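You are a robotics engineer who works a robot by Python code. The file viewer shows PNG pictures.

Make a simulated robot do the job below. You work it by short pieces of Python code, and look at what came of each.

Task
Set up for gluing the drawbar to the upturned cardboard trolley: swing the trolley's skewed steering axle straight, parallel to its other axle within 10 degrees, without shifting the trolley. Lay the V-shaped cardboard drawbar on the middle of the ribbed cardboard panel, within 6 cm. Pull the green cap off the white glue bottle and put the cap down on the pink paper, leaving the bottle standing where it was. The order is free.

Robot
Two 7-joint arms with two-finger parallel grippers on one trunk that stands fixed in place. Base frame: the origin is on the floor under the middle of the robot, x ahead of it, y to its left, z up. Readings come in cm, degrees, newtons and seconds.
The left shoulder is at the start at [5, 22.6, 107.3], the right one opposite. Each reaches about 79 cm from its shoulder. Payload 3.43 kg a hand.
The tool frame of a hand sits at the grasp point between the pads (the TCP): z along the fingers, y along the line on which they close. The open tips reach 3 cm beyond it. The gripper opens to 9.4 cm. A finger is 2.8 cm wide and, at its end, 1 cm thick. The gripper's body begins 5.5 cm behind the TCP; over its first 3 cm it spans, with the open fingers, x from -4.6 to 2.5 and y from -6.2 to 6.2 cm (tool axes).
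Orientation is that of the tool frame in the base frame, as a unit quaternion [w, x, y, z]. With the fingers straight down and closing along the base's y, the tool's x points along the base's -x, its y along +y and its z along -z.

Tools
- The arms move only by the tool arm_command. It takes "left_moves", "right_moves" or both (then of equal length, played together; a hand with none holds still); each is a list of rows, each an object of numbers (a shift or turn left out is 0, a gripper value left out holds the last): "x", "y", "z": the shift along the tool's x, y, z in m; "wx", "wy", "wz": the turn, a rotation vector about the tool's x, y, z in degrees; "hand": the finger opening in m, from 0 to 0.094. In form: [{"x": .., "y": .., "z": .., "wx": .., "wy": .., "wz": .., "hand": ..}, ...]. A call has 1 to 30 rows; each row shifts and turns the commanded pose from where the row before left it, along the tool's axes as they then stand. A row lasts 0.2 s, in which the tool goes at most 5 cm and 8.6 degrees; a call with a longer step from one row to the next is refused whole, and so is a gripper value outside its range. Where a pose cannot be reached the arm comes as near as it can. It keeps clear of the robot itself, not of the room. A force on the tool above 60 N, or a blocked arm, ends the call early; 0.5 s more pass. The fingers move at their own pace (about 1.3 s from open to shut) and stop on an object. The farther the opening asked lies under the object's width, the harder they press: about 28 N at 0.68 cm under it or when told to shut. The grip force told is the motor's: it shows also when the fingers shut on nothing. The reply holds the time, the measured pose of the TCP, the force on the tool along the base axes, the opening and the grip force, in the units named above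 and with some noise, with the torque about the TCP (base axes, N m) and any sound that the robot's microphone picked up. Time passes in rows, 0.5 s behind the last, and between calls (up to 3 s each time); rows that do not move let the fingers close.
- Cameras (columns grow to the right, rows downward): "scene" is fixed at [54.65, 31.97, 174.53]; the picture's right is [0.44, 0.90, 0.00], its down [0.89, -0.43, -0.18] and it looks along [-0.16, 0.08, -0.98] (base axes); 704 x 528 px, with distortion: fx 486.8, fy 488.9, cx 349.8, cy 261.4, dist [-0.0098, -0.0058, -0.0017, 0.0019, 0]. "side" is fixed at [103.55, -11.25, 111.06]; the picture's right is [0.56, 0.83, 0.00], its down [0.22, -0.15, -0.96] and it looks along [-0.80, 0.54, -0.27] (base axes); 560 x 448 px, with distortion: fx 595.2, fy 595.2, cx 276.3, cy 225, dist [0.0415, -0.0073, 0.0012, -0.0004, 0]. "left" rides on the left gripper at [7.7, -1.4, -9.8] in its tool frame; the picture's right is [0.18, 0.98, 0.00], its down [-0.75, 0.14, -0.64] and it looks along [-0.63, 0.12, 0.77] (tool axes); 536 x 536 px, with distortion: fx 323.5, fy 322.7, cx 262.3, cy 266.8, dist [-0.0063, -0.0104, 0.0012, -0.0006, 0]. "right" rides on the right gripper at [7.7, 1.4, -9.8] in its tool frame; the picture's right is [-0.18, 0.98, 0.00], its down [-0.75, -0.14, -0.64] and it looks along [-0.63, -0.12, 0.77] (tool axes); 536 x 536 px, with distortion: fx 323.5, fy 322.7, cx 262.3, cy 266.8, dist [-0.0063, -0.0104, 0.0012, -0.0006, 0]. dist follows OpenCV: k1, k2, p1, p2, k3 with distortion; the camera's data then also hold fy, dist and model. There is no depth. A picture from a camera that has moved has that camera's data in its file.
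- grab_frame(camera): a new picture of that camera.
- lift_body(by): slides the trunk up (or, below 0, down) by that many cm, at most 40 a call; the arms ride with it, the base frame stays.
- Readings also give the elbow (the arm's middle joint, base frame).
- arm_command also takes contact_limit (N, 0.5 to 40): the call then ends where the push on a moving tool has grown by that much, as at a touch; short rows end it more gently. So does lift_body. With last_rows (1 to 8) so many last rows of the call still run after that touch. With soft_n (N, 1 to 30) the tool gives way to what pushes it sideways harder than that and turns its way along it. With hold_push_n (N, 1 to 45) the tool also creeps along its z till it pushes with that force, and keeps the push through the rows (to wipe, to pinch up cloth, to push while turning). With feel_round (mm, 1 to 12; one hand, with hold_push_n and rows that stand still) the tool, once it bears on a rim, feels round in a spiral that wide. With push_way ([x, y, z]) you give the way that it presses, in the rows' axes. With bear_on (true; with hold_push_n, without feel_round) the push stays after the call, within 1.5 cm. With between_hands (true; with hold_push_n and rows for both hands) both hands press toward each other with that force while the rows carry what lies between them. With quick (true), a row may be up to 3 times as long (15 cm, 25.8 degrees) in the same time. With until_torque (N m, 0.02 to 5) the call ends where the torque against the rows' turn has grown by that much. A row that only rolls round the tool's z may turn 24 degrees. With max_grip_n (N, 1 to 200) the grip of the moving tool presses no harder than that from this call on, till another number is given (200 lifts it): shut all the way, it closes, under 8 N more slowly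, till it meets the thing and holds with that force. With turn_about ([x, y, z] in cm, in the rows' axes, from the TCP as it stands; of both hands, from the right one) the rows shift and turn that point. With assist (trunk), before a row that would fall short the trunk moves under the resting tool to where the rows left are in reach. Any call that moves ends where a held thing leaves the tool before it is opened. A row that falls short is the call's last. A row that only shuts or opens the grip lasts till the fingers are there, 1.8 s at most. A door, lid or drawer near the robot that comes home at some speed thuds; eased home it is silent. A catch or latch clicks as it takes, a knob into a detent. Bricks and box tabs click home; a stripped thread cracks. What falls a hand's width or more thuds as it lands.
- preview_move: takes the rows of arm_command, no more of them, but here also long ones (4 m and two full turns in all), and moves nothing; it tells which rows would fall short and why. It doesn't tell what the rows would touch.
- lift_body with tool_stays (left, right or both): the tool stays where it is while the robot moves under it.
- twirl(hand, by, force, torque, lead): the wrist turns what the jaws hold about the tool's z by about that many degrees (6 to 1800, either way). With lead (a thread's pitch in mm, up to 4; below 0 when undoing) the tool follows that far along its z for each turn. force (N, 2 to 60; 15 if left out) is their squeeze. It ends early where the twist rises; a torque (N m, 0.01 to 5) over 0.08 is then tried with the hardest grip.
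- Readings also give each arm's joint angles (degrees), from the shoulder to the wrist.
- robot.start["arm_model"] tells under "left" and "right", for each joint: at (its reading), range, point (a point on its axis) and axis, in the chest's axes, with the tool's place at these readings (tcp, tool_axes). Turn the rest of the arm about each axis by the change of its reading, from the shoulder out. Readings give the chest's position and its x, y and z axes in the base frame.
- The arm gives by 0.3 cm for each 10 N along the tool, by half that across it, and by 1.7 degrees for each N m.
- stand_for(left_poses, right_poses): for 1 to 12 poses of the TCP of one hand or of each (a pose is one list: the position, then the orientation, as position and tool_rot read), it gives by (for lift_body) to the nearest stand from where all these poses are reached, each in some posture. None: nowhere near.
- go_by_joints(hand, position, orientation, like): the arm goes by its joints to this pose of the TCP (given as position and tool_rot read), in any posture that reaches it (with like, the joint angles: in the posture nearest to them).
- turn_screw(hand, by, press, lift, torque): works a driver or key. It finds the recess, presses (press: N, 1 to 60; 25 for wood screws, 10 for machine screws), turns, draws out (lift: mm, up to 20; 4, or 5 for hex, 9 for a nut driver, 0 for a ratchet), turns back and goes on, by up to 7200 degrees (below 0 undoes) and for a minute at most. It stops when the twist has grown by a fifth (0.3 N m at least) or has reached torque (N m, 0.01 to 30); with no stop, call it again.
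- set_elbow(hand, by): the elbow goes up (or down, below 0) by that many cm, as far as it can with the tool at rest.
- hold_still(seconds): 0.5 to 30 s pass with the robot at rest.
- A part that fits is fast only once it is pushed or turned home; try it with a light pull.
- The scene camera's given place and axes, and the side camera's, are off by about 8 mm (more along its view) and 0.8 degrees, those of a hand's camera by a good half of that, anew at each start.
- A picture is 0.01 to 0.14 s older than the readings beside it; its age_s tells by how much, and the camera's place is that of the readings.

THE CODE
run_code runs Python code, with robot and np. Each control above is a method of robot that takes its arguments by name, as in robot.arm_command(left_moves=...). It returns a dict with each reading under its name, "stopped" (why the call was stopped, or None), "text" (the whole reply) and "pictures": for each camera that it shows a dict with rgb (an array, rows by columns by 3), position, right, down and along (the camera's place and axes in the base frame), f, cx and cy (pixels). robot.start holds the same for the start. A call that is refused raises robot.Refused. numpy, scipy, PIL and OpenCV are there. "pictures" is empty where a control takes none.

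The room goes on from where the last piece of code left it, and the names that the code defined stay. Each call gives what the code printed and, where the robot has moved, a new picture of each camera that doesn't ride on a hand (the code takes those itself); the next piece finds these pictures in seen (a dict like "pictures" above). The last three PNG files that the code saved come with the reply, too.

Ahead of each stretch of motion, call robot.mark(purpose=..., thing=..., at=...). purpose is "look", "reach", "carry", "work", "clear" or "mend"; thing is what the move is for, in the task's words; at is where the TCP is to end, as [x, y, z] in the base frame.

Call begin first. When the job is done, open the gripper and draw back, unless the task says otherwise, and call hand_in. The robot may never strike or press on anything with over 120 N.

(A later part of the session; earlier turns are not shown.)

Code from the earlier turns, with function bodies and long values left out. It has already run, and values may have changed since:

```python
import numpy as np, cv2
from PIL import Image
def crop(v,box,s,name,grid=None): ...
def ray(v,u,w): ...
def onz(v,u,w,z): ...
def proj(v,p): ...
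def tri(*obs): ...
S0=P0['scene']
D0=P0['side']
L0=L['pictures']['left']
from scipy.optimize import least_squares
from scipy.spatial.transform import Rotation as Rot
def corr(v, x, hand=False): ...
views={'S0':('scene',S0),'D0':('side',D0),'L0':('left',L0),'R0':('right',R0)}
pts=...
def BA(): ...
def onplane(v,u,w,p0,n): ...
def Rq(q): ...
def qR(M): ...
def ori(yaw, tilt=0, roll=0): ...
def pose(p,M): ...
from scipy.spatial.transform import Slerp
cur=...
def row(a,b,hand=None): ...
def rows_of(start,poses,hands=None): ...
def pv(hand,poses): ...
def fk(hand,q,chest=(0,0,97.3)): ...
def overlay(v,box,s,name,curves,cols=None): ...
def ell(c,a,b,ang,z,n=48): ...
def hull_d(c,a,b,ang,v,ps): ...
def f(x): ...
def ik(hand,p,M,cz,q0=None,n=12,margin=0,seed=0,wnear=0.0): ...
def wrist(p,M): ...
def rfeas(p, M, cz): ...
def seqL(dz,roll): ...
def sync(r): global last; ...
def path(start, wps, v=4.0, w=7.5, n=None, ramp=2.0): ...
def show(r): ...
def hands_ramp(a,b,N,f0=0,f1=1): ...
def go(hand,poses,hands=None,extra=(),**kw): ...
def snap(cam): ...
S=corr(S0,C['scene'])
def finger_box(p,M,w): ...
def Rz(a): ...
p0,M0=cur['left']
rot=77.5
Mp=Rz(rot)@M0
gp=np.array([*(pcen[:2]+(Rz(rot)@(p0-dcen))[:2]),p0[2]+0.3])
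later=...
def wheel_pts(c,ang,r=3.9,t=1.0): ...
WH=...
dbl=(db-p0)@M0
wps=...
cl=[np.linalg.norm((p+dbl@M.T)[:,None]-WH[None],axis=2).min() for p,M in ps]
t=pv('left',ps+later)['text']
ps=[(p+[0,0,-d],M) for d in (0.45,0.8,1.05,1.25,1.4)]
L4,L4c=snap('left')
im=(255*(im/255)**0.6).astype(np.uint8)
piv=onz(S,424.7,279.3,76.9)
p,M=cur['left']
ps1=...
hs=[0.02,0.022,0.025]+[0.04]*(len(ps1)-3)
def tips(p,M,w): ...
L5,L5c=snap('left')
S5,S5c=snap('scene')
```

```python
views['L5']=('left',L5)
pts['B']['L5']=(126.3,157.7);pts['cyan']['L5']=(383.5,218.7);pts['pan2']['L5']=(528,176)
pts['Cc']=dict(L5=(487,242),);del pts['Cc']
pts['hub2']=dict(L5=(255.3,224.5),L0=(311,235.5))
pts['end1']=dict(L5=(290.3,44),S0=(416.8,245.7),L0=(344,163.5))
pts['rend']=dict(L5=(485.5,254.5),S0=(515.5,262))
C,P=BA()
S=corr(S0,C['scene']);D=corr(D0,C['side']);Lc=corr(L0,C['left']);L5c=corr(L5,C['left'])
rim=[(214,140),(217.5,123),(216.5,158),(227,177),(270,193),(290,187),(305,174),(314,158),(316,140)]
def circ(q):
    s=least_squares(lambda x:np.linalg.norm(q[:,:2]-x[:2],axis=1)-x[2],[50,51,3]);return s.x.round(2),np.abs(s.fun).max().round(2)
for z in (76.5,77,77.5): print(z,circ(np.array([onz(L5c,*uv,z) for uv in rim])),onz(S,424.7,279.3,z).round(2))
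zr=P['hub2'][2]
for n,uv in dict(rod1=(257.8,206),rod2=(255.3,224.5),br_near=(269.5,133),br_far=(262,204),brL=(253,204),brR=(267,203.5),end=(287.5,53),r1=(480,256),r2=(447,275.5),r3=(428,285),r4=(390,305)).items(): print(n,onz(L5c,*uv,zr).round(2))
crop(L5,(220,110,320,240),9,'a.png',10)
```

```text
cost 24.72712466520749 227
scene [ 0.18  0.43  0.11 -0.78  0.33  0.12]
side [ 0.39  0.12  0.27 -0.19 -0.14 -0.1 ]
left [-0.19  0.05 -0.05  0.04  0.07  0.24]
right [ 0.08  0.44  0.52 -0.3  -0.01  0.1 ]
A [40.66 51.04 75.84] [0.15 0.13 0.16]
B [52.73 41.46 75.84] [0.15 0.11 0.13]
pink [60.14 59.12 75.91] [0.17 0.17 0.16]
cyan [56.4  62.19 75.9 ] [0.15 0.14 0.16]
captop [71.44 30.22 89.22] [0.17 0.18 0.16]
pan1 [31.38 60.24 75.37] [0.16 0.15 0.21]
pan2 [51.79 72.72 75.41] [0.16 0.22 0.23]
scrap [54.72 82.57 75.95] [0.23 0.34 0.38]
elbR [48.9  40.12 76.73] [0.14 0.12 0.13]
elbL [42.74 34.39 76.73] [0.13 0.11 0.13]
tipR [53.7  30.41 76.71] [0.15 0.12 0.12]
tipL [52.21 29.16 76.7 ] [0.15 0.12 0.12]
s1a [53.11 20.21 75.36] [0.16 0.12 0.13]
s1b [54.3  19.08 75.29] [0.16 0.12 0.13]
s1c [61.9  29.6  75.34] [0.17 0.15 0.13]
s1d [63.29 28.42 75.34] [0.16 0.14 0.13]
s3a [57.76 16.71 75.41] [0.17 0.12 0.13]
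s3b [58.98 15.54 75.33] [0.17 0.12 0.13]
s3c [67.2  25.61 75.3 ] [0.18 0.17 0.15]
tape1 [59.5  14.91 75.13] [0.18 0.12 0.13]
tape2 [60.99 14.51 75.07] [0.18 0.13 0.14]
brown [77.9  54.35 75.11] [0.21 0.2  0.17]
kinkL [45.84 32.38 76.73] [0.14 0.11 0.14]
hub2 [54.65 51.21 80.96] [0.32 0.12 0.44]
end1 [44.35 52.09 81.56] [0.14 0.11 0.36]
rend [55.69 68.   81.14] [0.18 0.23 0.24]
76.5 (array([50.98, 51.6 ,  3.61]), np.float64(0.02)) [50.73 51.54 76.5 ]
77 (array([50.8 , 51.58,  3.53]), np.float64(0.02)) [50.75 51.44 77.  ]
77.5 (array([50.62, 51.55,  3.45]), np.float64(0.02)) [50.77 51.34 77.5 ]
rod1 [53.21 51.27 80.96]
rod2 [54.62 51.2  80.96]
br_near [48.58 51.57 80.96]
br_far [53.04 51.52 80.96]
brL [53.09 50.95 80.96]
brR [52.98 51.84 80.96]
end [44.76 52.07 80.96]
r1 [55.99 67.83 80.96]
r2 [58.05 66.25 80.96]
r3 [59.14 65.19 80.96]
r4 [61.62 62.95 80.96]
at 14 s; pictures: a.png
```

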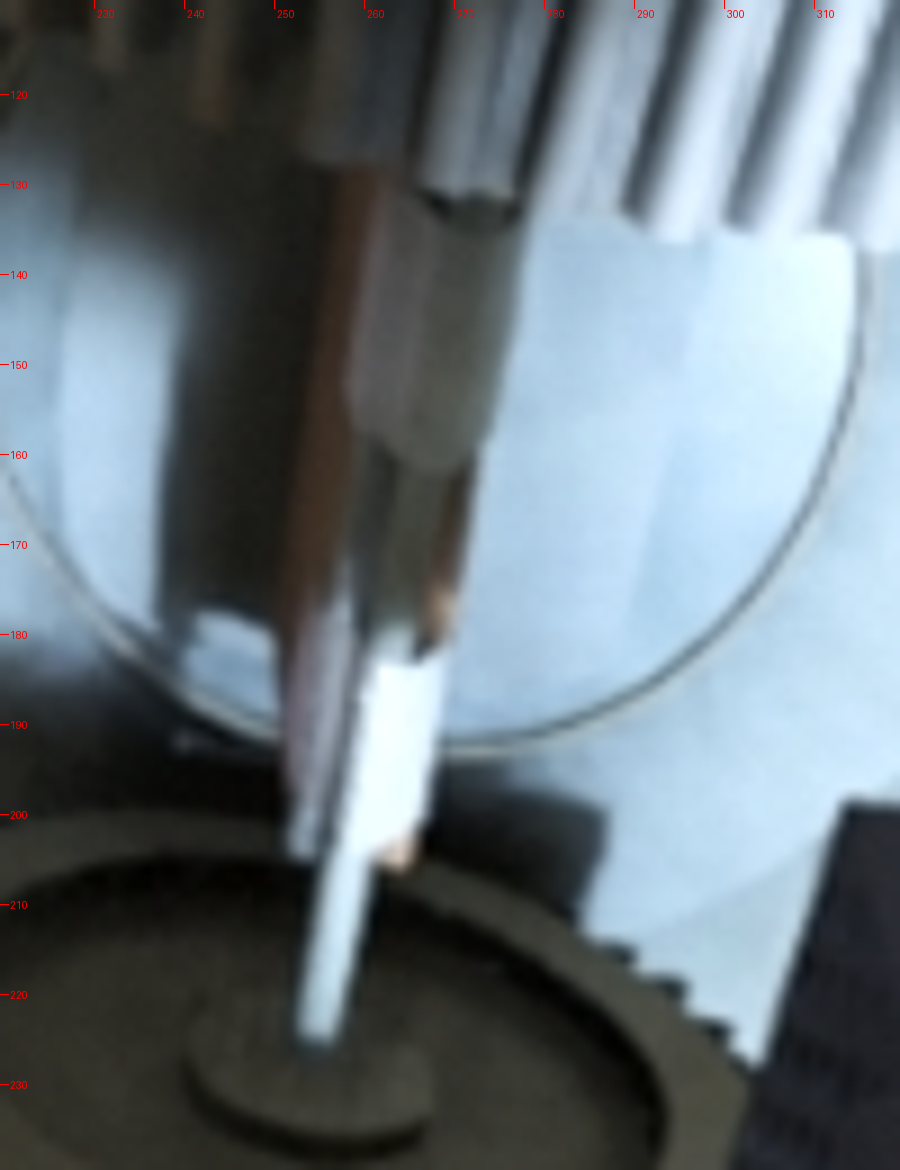

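```python
ga=np.array([50.8,51.52,81.9]);Ma=ori(-5.2,0)
robot.mark(purpose='reach',thing="trolley's steering axle",at=[float(a) for a in ga])
ps=path(cur['left'],[(ga,Ma)],v=2.2,ramp=1.5)
r=go('left',ps,hands_ramp(0.04,0.024,len(ps)),extra=[dict(hand=0.0)],max_grip_n=12)
L6,L6c=snap('left');crop(L6,(0,0,536,340),2,'a.png',20)
S6,_=snap('scene')
def shift(v0,v1,box):
    x0,y0,x1,y1=box
    a=cv2.cvtColor(v0['rgb'][y0:y1,x0:x1],cv2.COLOR_RGB2GRAY).astype(np.float32);b=cv2.cvtColor(v1['rgb'][y0:y1,x0:x1],cv2.COLOR_RGB2GRAY).astype(np.float32)
    W=np.eye(2,3,dtype=np.float32)
    cc,W=cv2.findTransformECC(a,b,W,cv2.MOTION_EUCLIDEAN,(3,100,1e-5),None,3)
    c=np.array([(x1-x0)/2,(y1-y0)/2,1]);return round(cc,3),(W@c-c[:2]).round(2),round(float(np.degrees(np.arctan2(W[1,0],W[0,0]))),2)
print(shift(S0,S6,(468,285,540,348)))
```

```text
left [50.8, 51.56, 81.83] z [ 0.002  0.002 -1.   ] yaw_y -5.2 F [0.7, 0.2, -0.5] T [0.01, -0.01, 0.01] w 0.99 g 14.7 q [53.1, 49.4, -28.0, 56.3, 52.3, -101.1, -14.9] el [22.22, 44.98, 96.37]
right [40.67, 5.63, 103.55] z [ 0.  0. -1.] yaw_y 0.1 F [0.3, -0.3, 0.3] T [0.01, 0.02, -0.01] w 9.41 g 0.0 q [101.7, 2.6, -75.6, 81.6, -80.2, 106.2, -98.1] el [34.59, -22.09, 114.1]
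t 16.0 stopped None chest [-0.01, 0.03, 107.29] {}
(0.982, array([-0.45,  0.03]), -0.02)
at 16 s; pictures: scene, side, a.png
```

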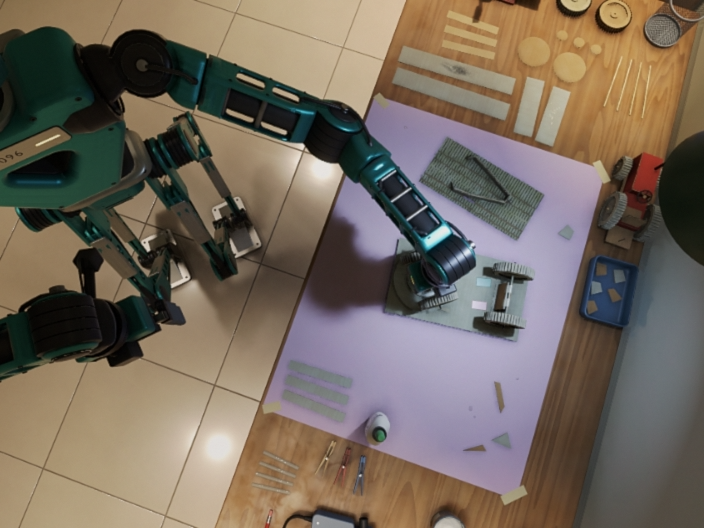

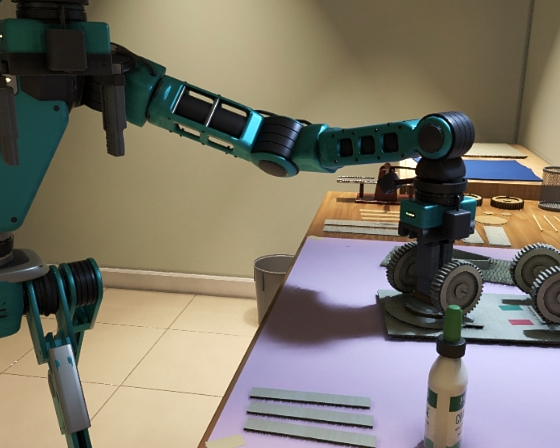

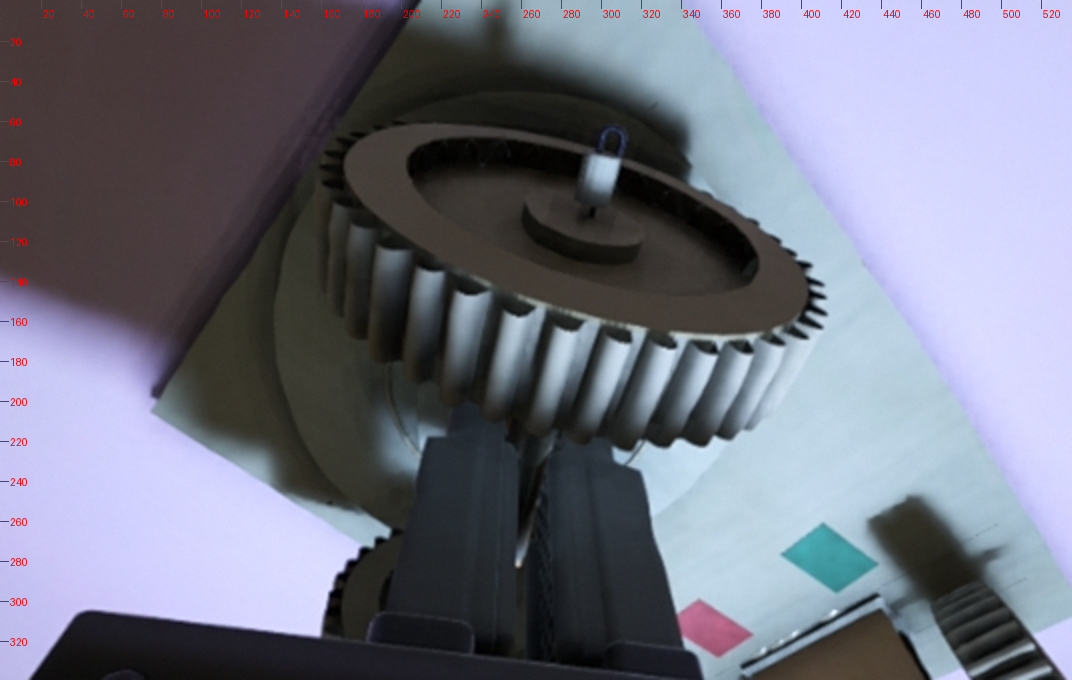

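```python
robot.mark(purpose='work',thing="trolley's steering axle",at=[float(a) for a in ga])
r=robot.arm_command(left_moves=[{},{},dict(wz=2),dict(wz=3),dict(wz=3.5),dict(wz=3.5)],hold_push_n=5);sync(r);show(r)
S7,_=snap('scene');sh=shift(S0,S7,(468,285,540,348));print(sh)
if abs(sh[2])<1.5 and np.linalg.norm(sh[1])<2 and r['stopped'] is None:
    r=robot.arm_command(left_moves=[dict(wz=a) for a in (3.5,4.5,4.5,4.5,3.4,1.8)],hold_push_n=5);sync(r);show(r)
    S7,_=snap('scene');print(shift(S0,S7,(468,285,540,348)))
L7,L7c=snap('left');crop(L7,(0,0,536,340),2,'a.png',20)
crop(S7,(370,220,550,350),6,'b.png',10)
```

```text
left [50.78, 51.55, 81.83] z [ 0.     0.002 -1.   ] yaw_y -17.1 F [-0.5, 0.7, 5.7] T [0.03, 0.09, -0.02] w 0.99 g 13.9 q [53.4, 49.8, -29.3, 56.2, 53.4, -100.6, -26.6] el [22.41, 45.14, 96.54]
right [40.63, 5.59, 103.56] z [ 0.  0. -1.] yaw_y -0.0 F [-0.2, 0.3, -0.2] T [-0.03, -0.02, -0.01] w 9.41 g 0.0 q [101.7, 2.6, -75.6, 81.6, -80.2, 106.2, -98.1] el [34.59, -22.09, 114.1]
t 17.6 stopped None chest [-0.05, -0.0, 107.29] {}
(0.981, array([-0.44,  0.04]), -0.01)
left [50.75, 51.55, 81.83] z [ 0.003  0.003 -1.   ] yaw_y -39.3 F [-0.9, 0.2, 5.0] T [-0.03, 0.06, 0.0] w 0.99 g 14.4 q [54.0, 50.8, -31.6, 56.5, 55.4, -99.7, -48.1] el [22.21, 45.49, 96.94]
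right [40.64, 5.6, 103.56] z [ 0.  0. -1.] yaw_y 0.1 F [0.1, 0.3, 0.1] T [0.02, 0.01, 0.01] w 9.41 g 0.1 q [101.7, 2.6, -75.6, 81.6, -80.2, 106.2, -98.1] el [34.59, -22.09, 114.1]
t 19.1 stopped None chest [-0.04, -0.0, 107.29] {}
(0.983, array([-0.41,  0.12]), -0.05)
at 19 s; pictures: scene, side, a.png, b.png
```

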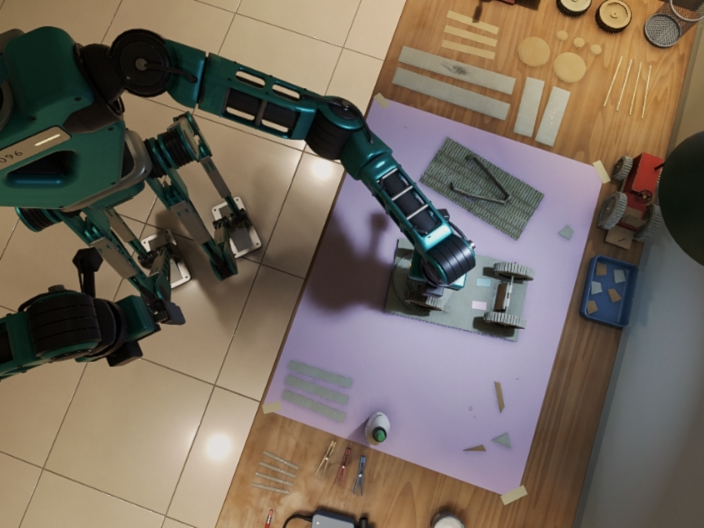

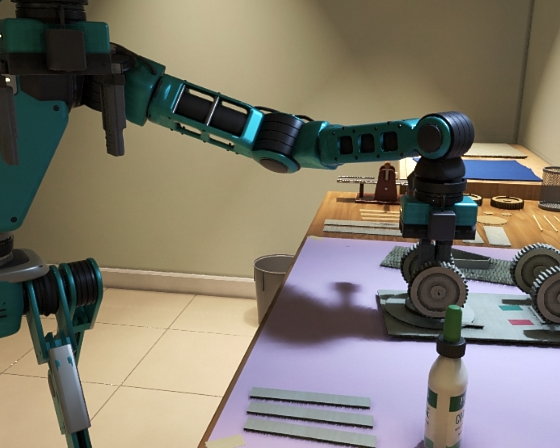

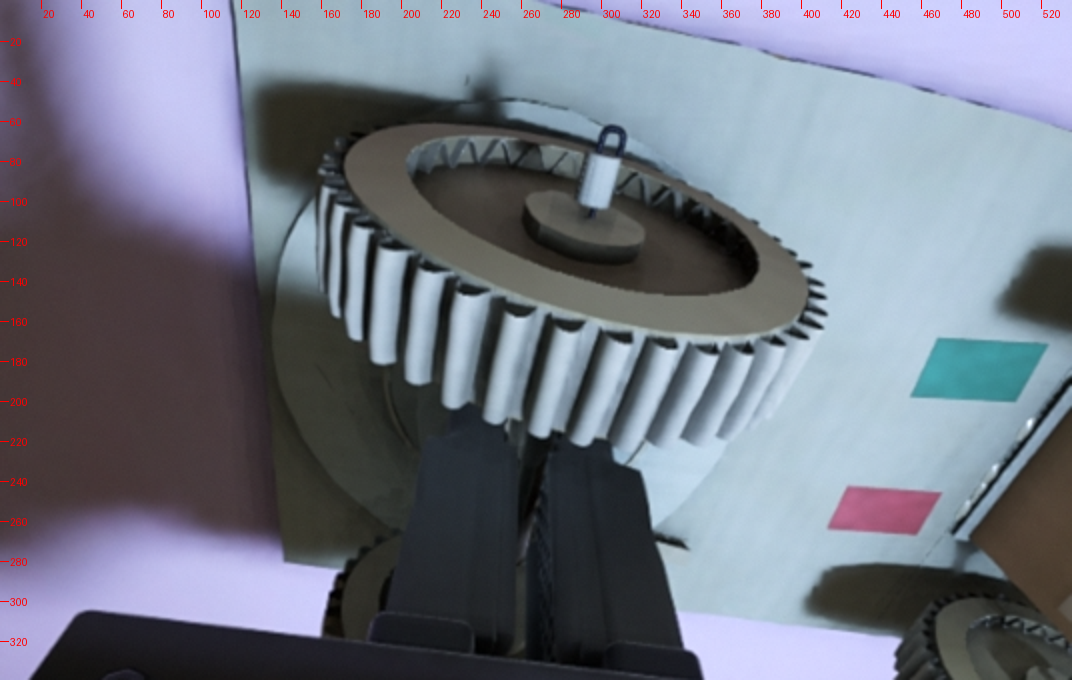

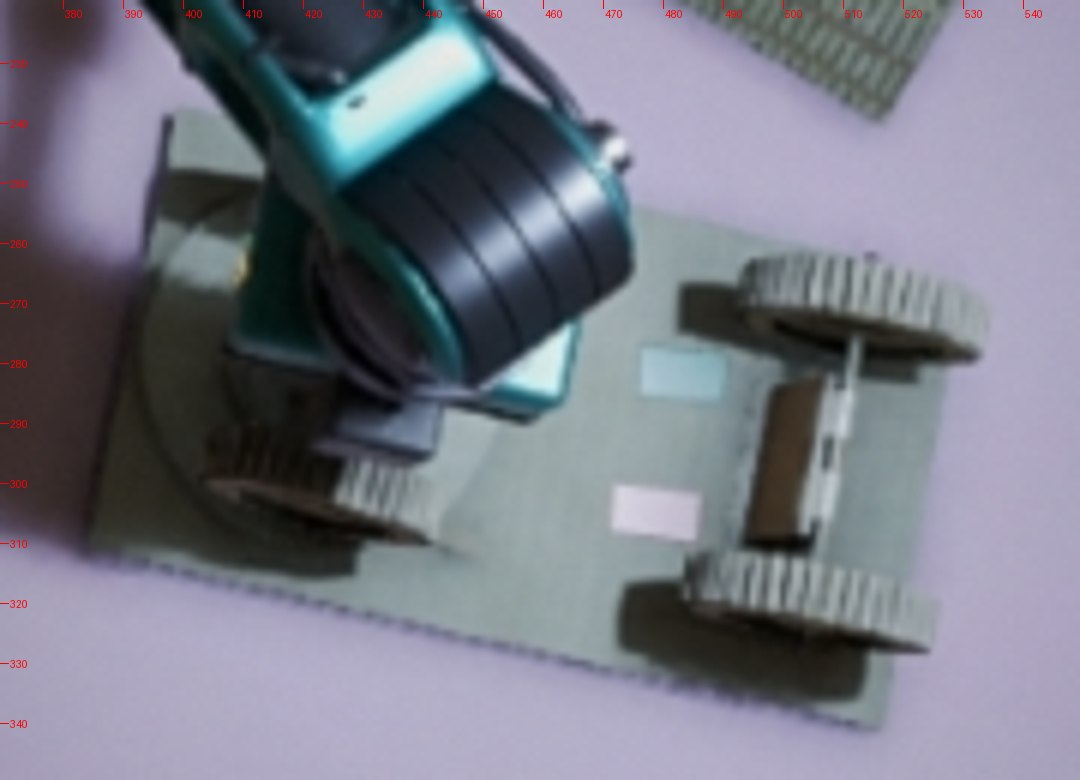

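```python
ct,e=tri((S,380.7,437.6),(D,453.5,306.5));print(ct,e,onz(S,379,433.5,85.5))
def box(x,y,z,st=1.0):
    g=[np.linspace(a,b,max(2,int(np.ceil((b-a)/st))+1)) for a,b in (x,y,z)]
    G=np.stack(np.meshgrid(*g,indexing='ij'),-1);m=np.ones(G.shape[:3],bool);m[1:-1,1:-1,1:-1]=False
    return G[m]
def hand_pts(hand,w):
    s=-1 if hand=='left' else 1
    o=[box((-2.5,2.5),(-5.6,5.6),(-11,-5.5)),box((-4.6,-2.5),(-2,2),(-10.3,-5.5)),box((6.8,10.1),(s*1.55-1.5,s*1.55+1.5),(-12.3,-9.1)),box((2.5,7),(s*.8-.7,s*.8+.7),(-13,-10))]
    for sg in (-1,1):
        o.append(box((-1.4,1.4),sorted((sg*w/2,sg*(w/2+1.15))),(0.5,3),0.6));o.append(box((-1.4,1.4),sorted((sg*w/2,sg*(w/2+1.7))),(-5.5,0.5),0.7))
    th=np.linspace(0,2*np.pi,20,endpoint=False)
    for z in np.arange(-23.5,-11,1.5): o.append(np.c_[4.6*np.cos(th),4.6*np.sin(th),np.full(20,z)])
    return np.vstack(o)
from scipy.spatial import cKDTree
def hp(hand,ps_,w): return ps_[0]+hand_pts(hand,w)@ps_[1].T
bc=np.array([71.7,30.03]);TZ=75.1
def bottle_pts(c,ang,z0,cap=True):
    o=[ell(c,2.8,1.72,ang,z0+h,24) for h in np.arange(0,7.1,.7)]+[ell(c,2.3,1.55,ang,z0+8.2,24)]+[ell(c,1.3,1.3,0,z0+h,12) for h in (9.5,10.2,11)]
    o+=[ell(c,.75,.75,0,z0+h,8) for h in (12,13,14.2)] if cap else [ell(c,.4,.4,0,z0+h,8) for h in (12,13,13.8)]
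    return np.vstack(o)
u=np.array([np.cos(np.radians(-39.4)),np.sin(np.radians(-39.4)),0])
WH=np.vstack([wheel_pts(np.array([50.78,51.55,81.3])+s*4.45*u,-39.4) for s in (-1,1)]+[wheel_pts([57,66.9,81.3],-39.5),wheel_pts([64.3,60.8,81.3],-39.5)])
Mb=ori(31,72,180);gb=np.array([*bc,TZ+4.3])-0.8*Mb[:,2];preb=gb-8.5*Mb[:,2]
p,M=cur['left'];Ma1=ori(-39.4,0)
sl=Slerp([0,1],Rot.from_matrix([Ma1,Mb]))
wps=[(p+[0,0,5],Ma1),(p+[1.2,-1.6,9.5],sl(0.04).as_matrix()),([57,38,91],sl(0.42).as_matrix()),([61,27.5,86],sl(0.85).as_matrix()),(preb,Mb)]
psb=path((p,M),wps,v=4.3,w=8);print(len(psb),gb,preb)
BT=bottle_pts(bc,-59,TZ)
hsb=[0.03]*4+hands_ramp(0.03,0.086,len(psb)-4,0.15,0.6)
print('wheel',np.round([cKDTree(WH).query(hp('left',q,w*100))[0].min() for q,w in zip(psb,hsb)],1))
print('bottle',np.round([cKDTree(BT).query(hp('left',q,w*100))[0].min() for q,w in zip(psb,hsb)],1))
print('low',np.round([hp('left',q,w*100)[:,2].min() for q,w in zip(psb,hsb)],1))
def left_at(c,z0,head):
    Mx=ori(head,72,180);return (np.array([*c,z0+4.3])-0.8*Mx[:,2],Mx)
def right_at(c,z0,head=62):
    Mx=ori(head,55);return (np.array([*c,z0+2.4])-2*Mx[:,2],Mx)   # z0: the cap's lower rim
mc=[55.5,26.5];mz=78.5
print(pv('left',psb+[(gb,Mb),left_at([68,29.5],mz,20),left_at(mc,mz,-20),left_at([66,33],79,-20),left_at(bc,TZ,31)])['text'])
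Ls=[left_at(mc,mz,-20)]*4+[left_at([66,33],79,-20)]*3
rg=right_at(mc,mz+11)
Rs=[(rg[0]-7*rg[1][:,2],rg[1]),rg,rg,right_at(mc,mz+15),right_at([54,26.5],mz+12),right_at([51.5,27.5],TZ+3),right_at([51.5,27.5],TZ)]
print([round(cKDTree(hp('left',a,5.6)).query(hp('right',b,3.5))[0].min(),1) for a,b in zip(Ls,Rs)])
preL=[psb[4],psb[10],psb[15],psb[-1],(gb,Mb),left_at([68,29.5],mz,20)]
print(robot.preview_move(left_moves=rows_of(cur['left'],preL+Ls,[0.056]*13),right_moves=rows_of(cur['right'],[cur['right']]*6+Rs,[0.035]*13))['text'])
```

```text
[71.67 30.05 89.35] [0.07, 0.07] [71.72835265 30.05366067 85.5       ]
20 [71.04782836 29.63813575 79.6472136 ] [64.11850471 25.47457805 82.27385805]
wheel [ 1.8  2.   2.3  3.3  3.3  3.8  4.4  5.4  6.3  7.1  8.   8.8  9.6 10.5
 11.7 13.  14.3 15.5 16.5 16.8]
bottle [23.4 24.4 24.4 22.4 19.9 17.6 15.8 14.5 12.9 11.2  9.4  7.8  6.2  5.2
  4.9  4.6  5.   5.   5.   5. ]
low [79.9 83.  86.9 88.  87.8 87.6 87.3 87.  86.8 86.5 86.1 85.6 84.9 84.3
 83.6 82.9 82.3 81.2 80.1 79.6]
every row is in reach
[np.float64(4.8), np.float64(3.0), np.float64(3.0), np.float64(3.0), np.float64(4.6), np.float64(4.0), np.float64(6.1)]
every row is in reach
at 19 s; pictures: scene, side
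```

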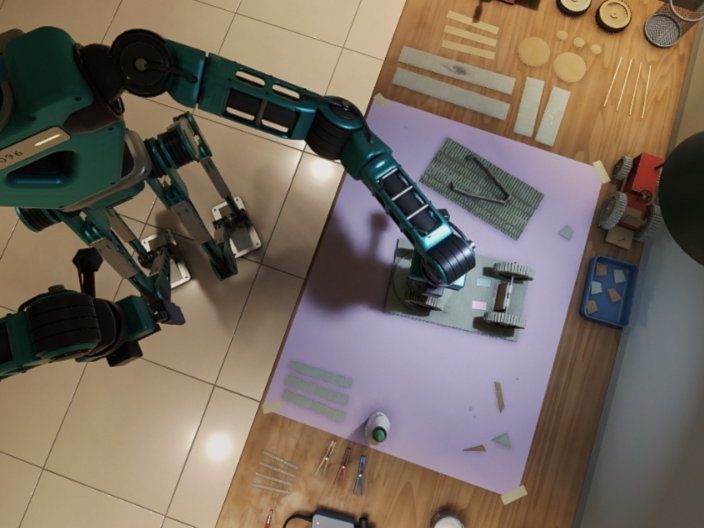

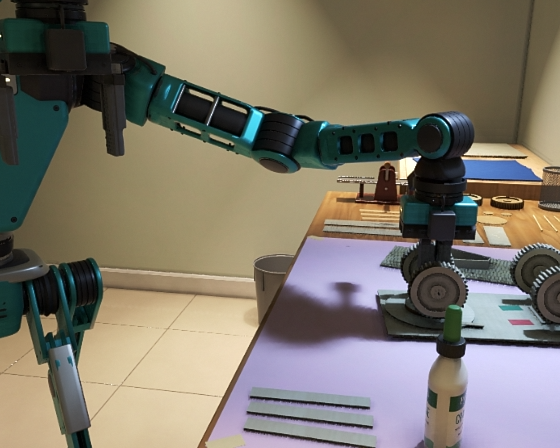

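```python
robot.mark(purpose='clear',thing="trolley's steering axle",at=[50.8,51.5,90.0])
r=robot.arm_command(left_moves=[dict(hand=0.028)]);sync(r);show(r)
p,M=cur['left']
psb=path((p,M),wps,v=4.3,w=8)
robot.mark(purpose='reach',thing='white glue bottle',at=[float(a) for a in gb])
r=go('left',psb,hsb)
L8,L8c=snap('left');S8,S8c=snap('scene');D8,D8c=snap('side')
cv=[ell(bc,2.8,1.72,-59,TZ+.2),ell(bc,2.8,1.72,-59,TZ+7),ell(bc,1.27,1.27,0,TZ+11),ell(bc,.75,.75,0,TZ+14)]
overlay(L8c,(0,0,536,400),2,'a.png',cv)
crop(S8,(370,220,550,350),6,'b.png',10);print(shift(S0,S8,(468,285,540,348)))
```

```text
left [50.81, 51.53, 81.91] z [ 0.001  0.002 -1.   ] yaw_y -39.4 F [0.8, 0.1, -1.0] T [-0.03, 0.03, -0.03] w 2.81 g 0.1 q [54.0, 50.8, -31.5, 56.7, 55.4, -99.8, -48.1] el [22.04, 45.4, 96.88]
right [40.67, 5.63, 103.56] z [ 0.  0. -1.] yaw_y 0.1 F [0.4, -0.2, -0.9] T [0.0, 0.0, -0.03] w 9.41 g 0.1 q [101.7, 2.6, -75.6, 81.6, -80.2, 106.2, -98.1] el [34.59, -22.09, 114.1]
t 20.2 stopped None chest [-0.01, 0.03, 107.29] {}
left [64.05, 25.3, 82.13] z [ 0.816  0.485 -0.314] yaw_y -149.2 F [-0.7, 0.2, -0.1] T [0.03, 0.0, 0.01] w 8.58 g 0.1 q [64.1, 32.2, -86.8, 81.2, -4.2, -77.9, -79.1] el [28.87, 36.97, 95.87]
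right [40.67, 5.63, 103.55] z [ 0.  0. -1.] yaw_y 0.1 F [0.5, 0.2, -0.8] T [0.03, 0.04, 0.02] w 9.41 g 0.0 q [101.7, 2.6, -75.6, 81.6, -80.2, 106.2, -98.1] el [34.59, -22.09, 114.1]
t 24.7 stopped None chest [-0.01, 0.03, 107.29] {}
(0.984, array([-0.4 ,  0.08]), -0.11)
at 25 s; pictures: scene, side, a.png, b.png
```

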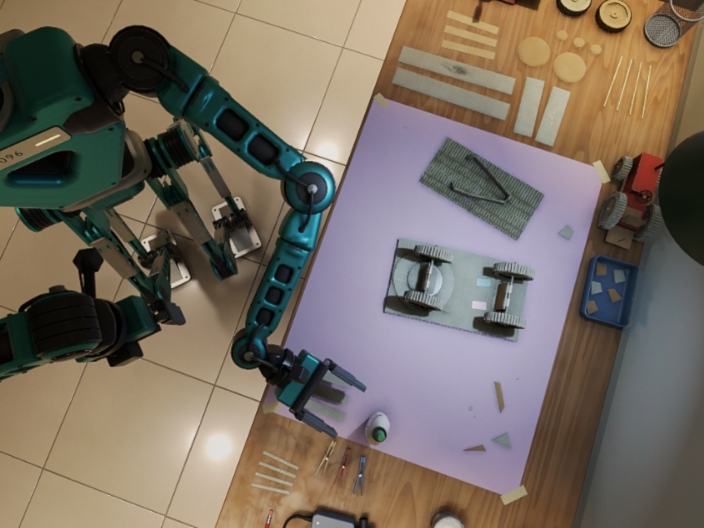

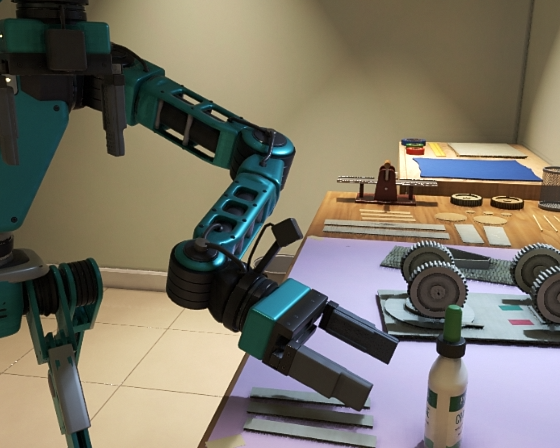

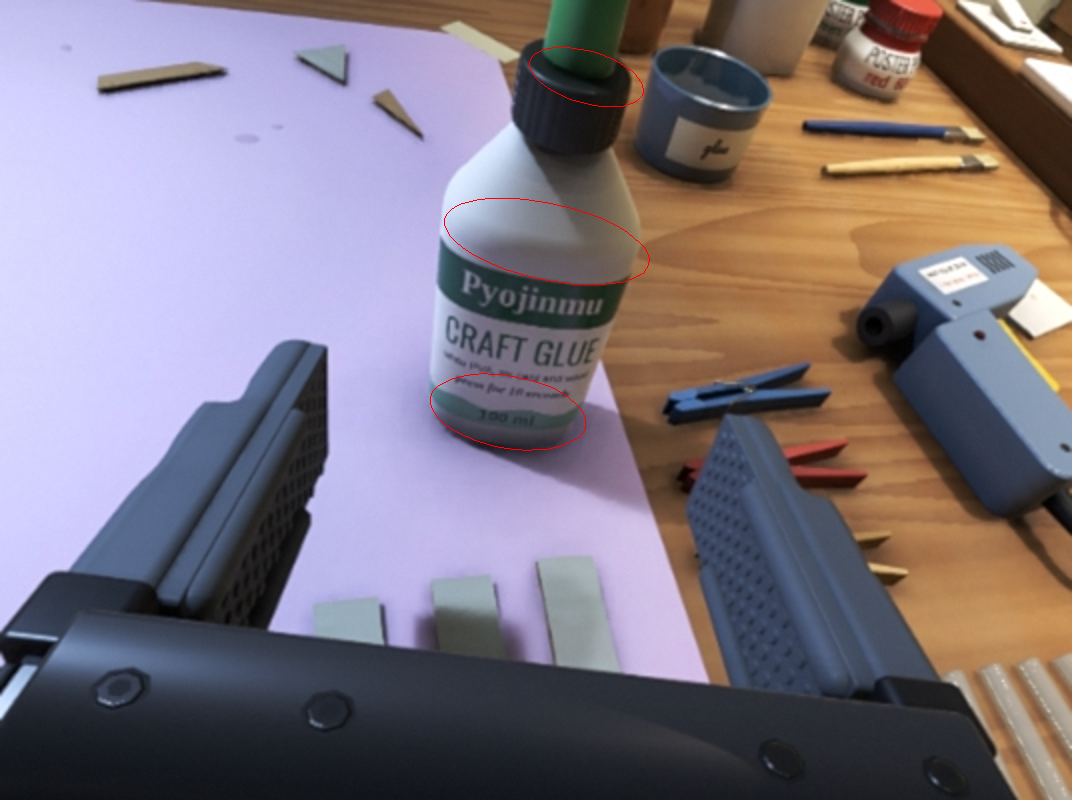

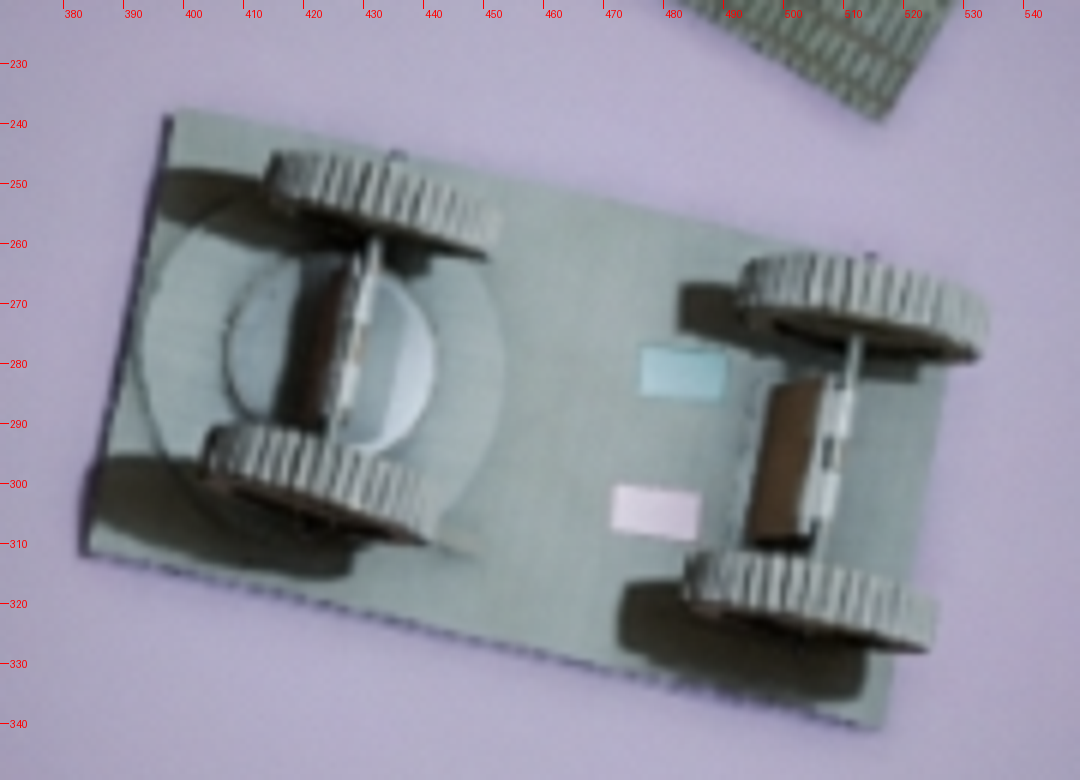

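```python
def dirn(v,a,b,z=81.3):
    d=onz(v,*b,z)-onz(v,*a,z);return round(float(np.degrees(np.arctan2(d[1],d[0]))),1)
print('steer',dirn(S8c,(435.5,245),(421.3,307.5)),dirn(S8c,(432,259),(424.8,291)),'rear',dirn(S8c,(514.7,262),(503,327)),dirn(S8c,(512.3,275.5),(505.7,311)))
p,M=cur['left']
# finger midpoint in the picture against the model
for s,uv in ((-1,(163,173)),(1,(362,208))):
    q=onplane(L8c,*uv,p+3*M[:,2],M[:,2]);print('tip',(M.T@(q-p)).round(2))
n=np.array([np.cos(np.radians(31)),np.sin(np.radians(31)),0])
for nm,a,b in (('collar',(257,47),(313,57)),('body',(218,140),(311,152)),('low',(215,185),(293,196))):
    qa=onplane(L8c,*a,[*bc,80],n);qb=onplane(L8c,*b,[*bc,80],n);print(nm,((qa+qb)/2).round(2),np.linalg.norm((qa-qb)[:2]).round(2))
```

```text
steer -40.1 -40.0 rear -39.1 -39.4
tip [ 1.34 -4.73  3.  ]
tip [1.27 4.01 3.  ]
collar [71.6  30.2  85.46] 2.56
body [71.62 30.17 80.33] 5.43
low [71.6  30.2  76.68] 5.3
at 25 s; pictures: none, as the robot has not moved
```

```python
bc=np.array([71.68,30.06]);gb=np.array([*bc,TZ+4.3])-0.8*Mb[:,2]
robot.mark(purpose='reach',thing='white glue bottle',at=[float(a) for a in gb])
ps=path(cur['left'],[(gb,Mb)],v=2.4,ramp=1.5)
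r=go('left',ps,hands_ramp(0.086,0.072,len(ps),0.3,1),extra=[dict(hand=0.0)],max_grip_n=18)
Lg=cur['left']
L9,L9c=snap('left');S9,S9c=snap('scene');D9,D9c=snap('side')
overlay(L9c,(0,0,536,400),2,'a.png',cv)
a=crop(D0,(400,290,510,448),5,'b.png');b=crop(D9,(400,290,510,448),5,'b.png');im=Image.new('RGB',(1100,790));im.paste(a,(0,0));im.paste(b,(550,0));im.save('b.png')
```

```text
left [71.03, 29.83, 79.55] z [ 0.816  0.49  -0.305] yaw_y -149.1 F [0.3, -0.3, -0.2] T [-0.02, -0.01, -0.01] w 5.52 g 15.4 q [65.5, 24.3, -88.0, 53.8, -4.2, -58.9, -77.5] el [30.98, 33.02, 95.74]
right [40.66, 5.62, 103.55] z [ 0.  0. -1.] yaw_y 0.1 F [0.4, -0.4, -0.3] T [0.01, 0.01, 0.02] w 9.41 g 0.1 q [101.6, 2.6, -75.6, 81.7, -80.2, 106.2, -98.1] el [34.59, -22.09, 114.1]
t 27.3 stopped None chest [0.11, 0.09, 107.4] {}
at 27 s; pictures: scene, side, a.png, b.png
```

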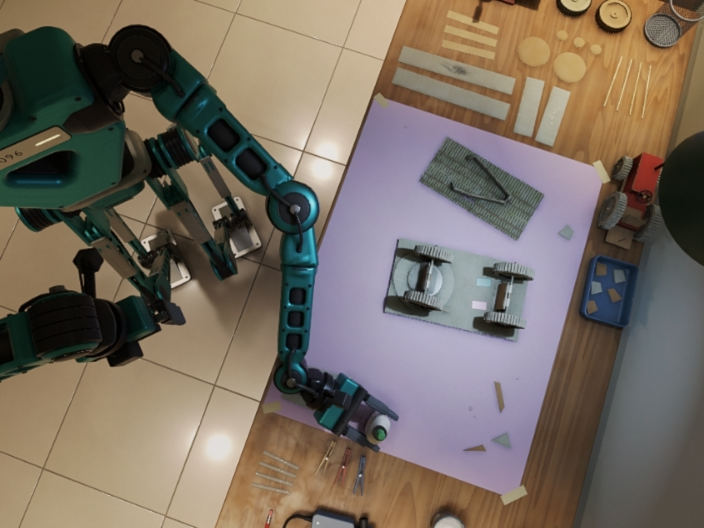

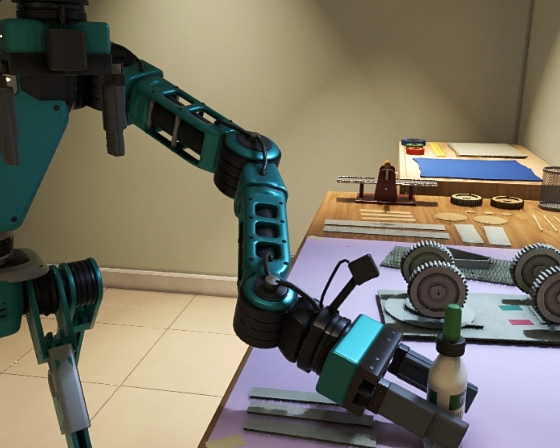

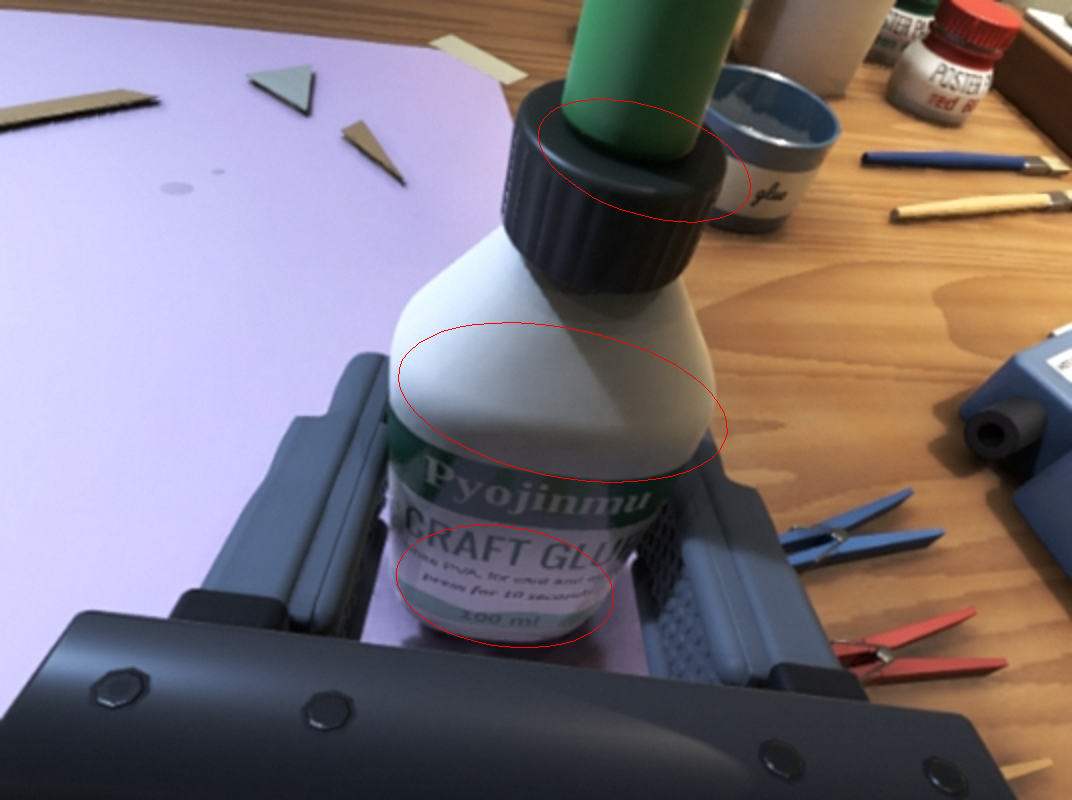

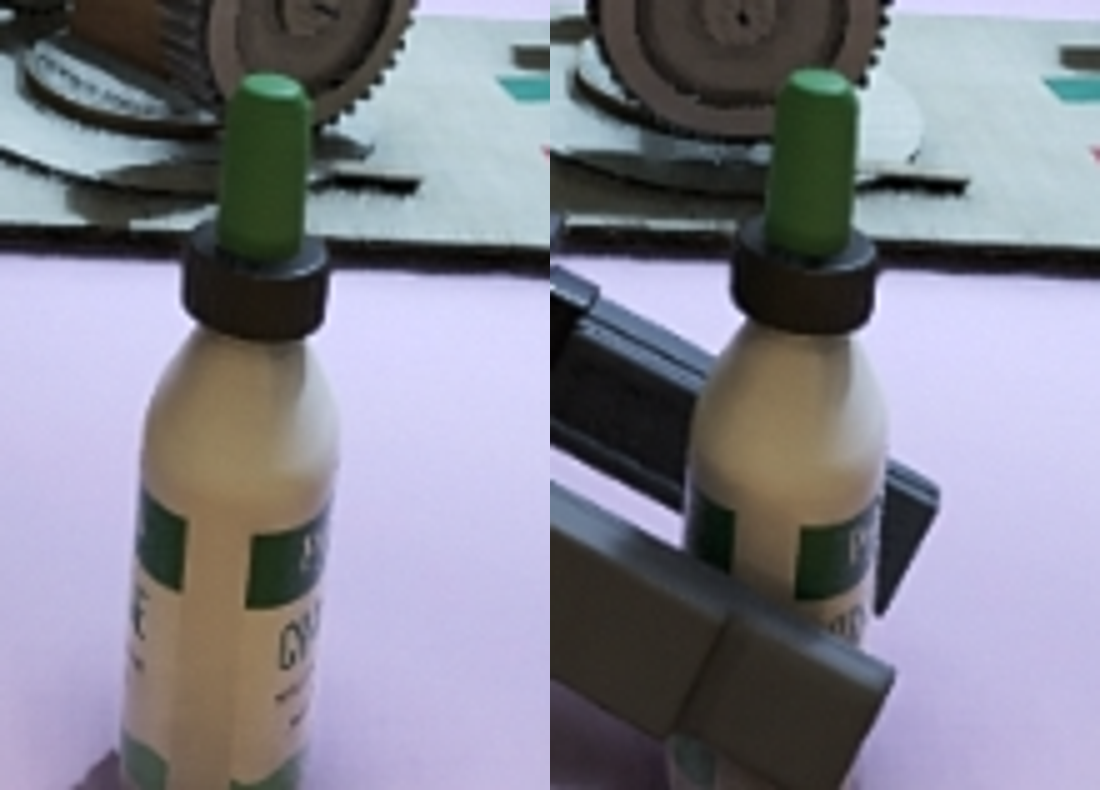

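```python
bc=np.array([71.66,30.15])
def left_at(c,z0,head):
    Q=Rz(head-31);return (np.array([*c,z0])+Q@(Lg[0]-[*bc,TZ]),Q@Lg[1])
def go2(pl,pr,hl=None,hr=None,**kw):
    r=robot.arm_command(left_moves=rows_of(cur['left'],pl,hl),right_moves=rows_of(cur['right'],pr,hr),**kw);sync(r);show(r);return r
def pv2(pl,pr,hl=None,hr=None): return robot.preview_move(left_moves=rows_of(cur['left'],pl,hl),right_moves=rows_of(cur['right'],pr,hr))['text']
rg=right_at(mc,mz+11);rpre=(rg[0]-5.5*rg[1][:,2],rg[1])
N=15
pl=path(cur['left'],[left_at([71.0,30.0],77.2,30),left_at([64,28.5],78.5,6),left_at(mc,mz,-20)],n=N-2)
pl=pl+[pl[-1]]*2
pr=path(cur['right'],[([46.5,12,101],Slerp([0,1],Rot.from_matrix([cur['right'][1],rg[1]]))(0.55).as_matrix()),rpre],n=N)
hr=hands_ramp(0.094,0.04,N,0,0.6)
def steps(h,ps_):
    R_=rows_of(cur[h],ps_);return round(max(np.linalg.norm([a['x'],a['y'],a['z']]) for a in R_)*100,1),round(max(np.linalg.norm([a['wx'],a['wy'],a['wz']]) for a in R_),1)
print(steps('left',pl),steps('right',pr))
cl=[round(float(cKDTree(hp('left',a,5.6)).query(hp('right',b,w*100))[0].min()),1) for a,b,w in zip(pl,pr,hr)];print(cl)
t=pv2(pl,pr,None,hr);print(t)
if min(cl)>3 and t.startswith('every'):
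    robot.mark(purpose='carry',thing='white glue bottle, to the hand that pulls the green cap',at=[float(a) for a in pl[-1][0]])
    r=go2(pl,pr,None,hr)
    R10,R10c=snap('right');L10,L10c=snap('left');S10,S10c=snap('scene');D10,D10c=snap('side')
    cv=[ell(mc,2.8,1.72,-110,mz+.2),ell(mc,2.8,1.72,-110,mz+7),ell(mc,1.27,1.27,0,mz+11),ell(mc,.75,.75,0,mz+14)]
    overlay(R10c,(0,0,536,400),2,'a.png',cv);overlay(L10c,(0,0,536,400),2,'b.png',cv);overlay(D10c,(150,130,400,400),4,'c.png',cv)
```

```text
(np.float64(1.9), np.float64(4.9)) (np.float64(2.3), np.float64(6.2))
[15.9, 13.9, 11.8, 10.5, 10.1, 10.2, 10.7, 11.5, 11.8, 10.5, 9.0, 7.0, 5.3, 4.1, 3.7]
every row is in reach
left [55.01, 26.72, 83.05] z [ 0.896 -0.322 -0.305] yaw_y 160.2 F [-0.2, 0.8, -1.3] T [0.01, 0.02, -0.02] w 5.5 g 15.3 q [58.9, 67.0, -88.0, 106.1, -26.4, -22.2, -75.9] el [16.87, 49.79, 100.55]
right [52.59, 21.17, 96.02] z [ 0.387  0.722 -0.574] yaw_y 61.8 F [-0.5, -0.1, 0.8] T [0.02, -0.03, 0.01] w 4.06 g 0.0 q [85.8, -0.6, -84.9, 74.0, -111.3, 40.6, -160.7] el [35.48, -20.29, 105.71]
t 30.8 stopped None chest [0.02, 0.15, 107.46] {}
at 31 s; pictures: scene, side, a.png, b.png, c.png
```

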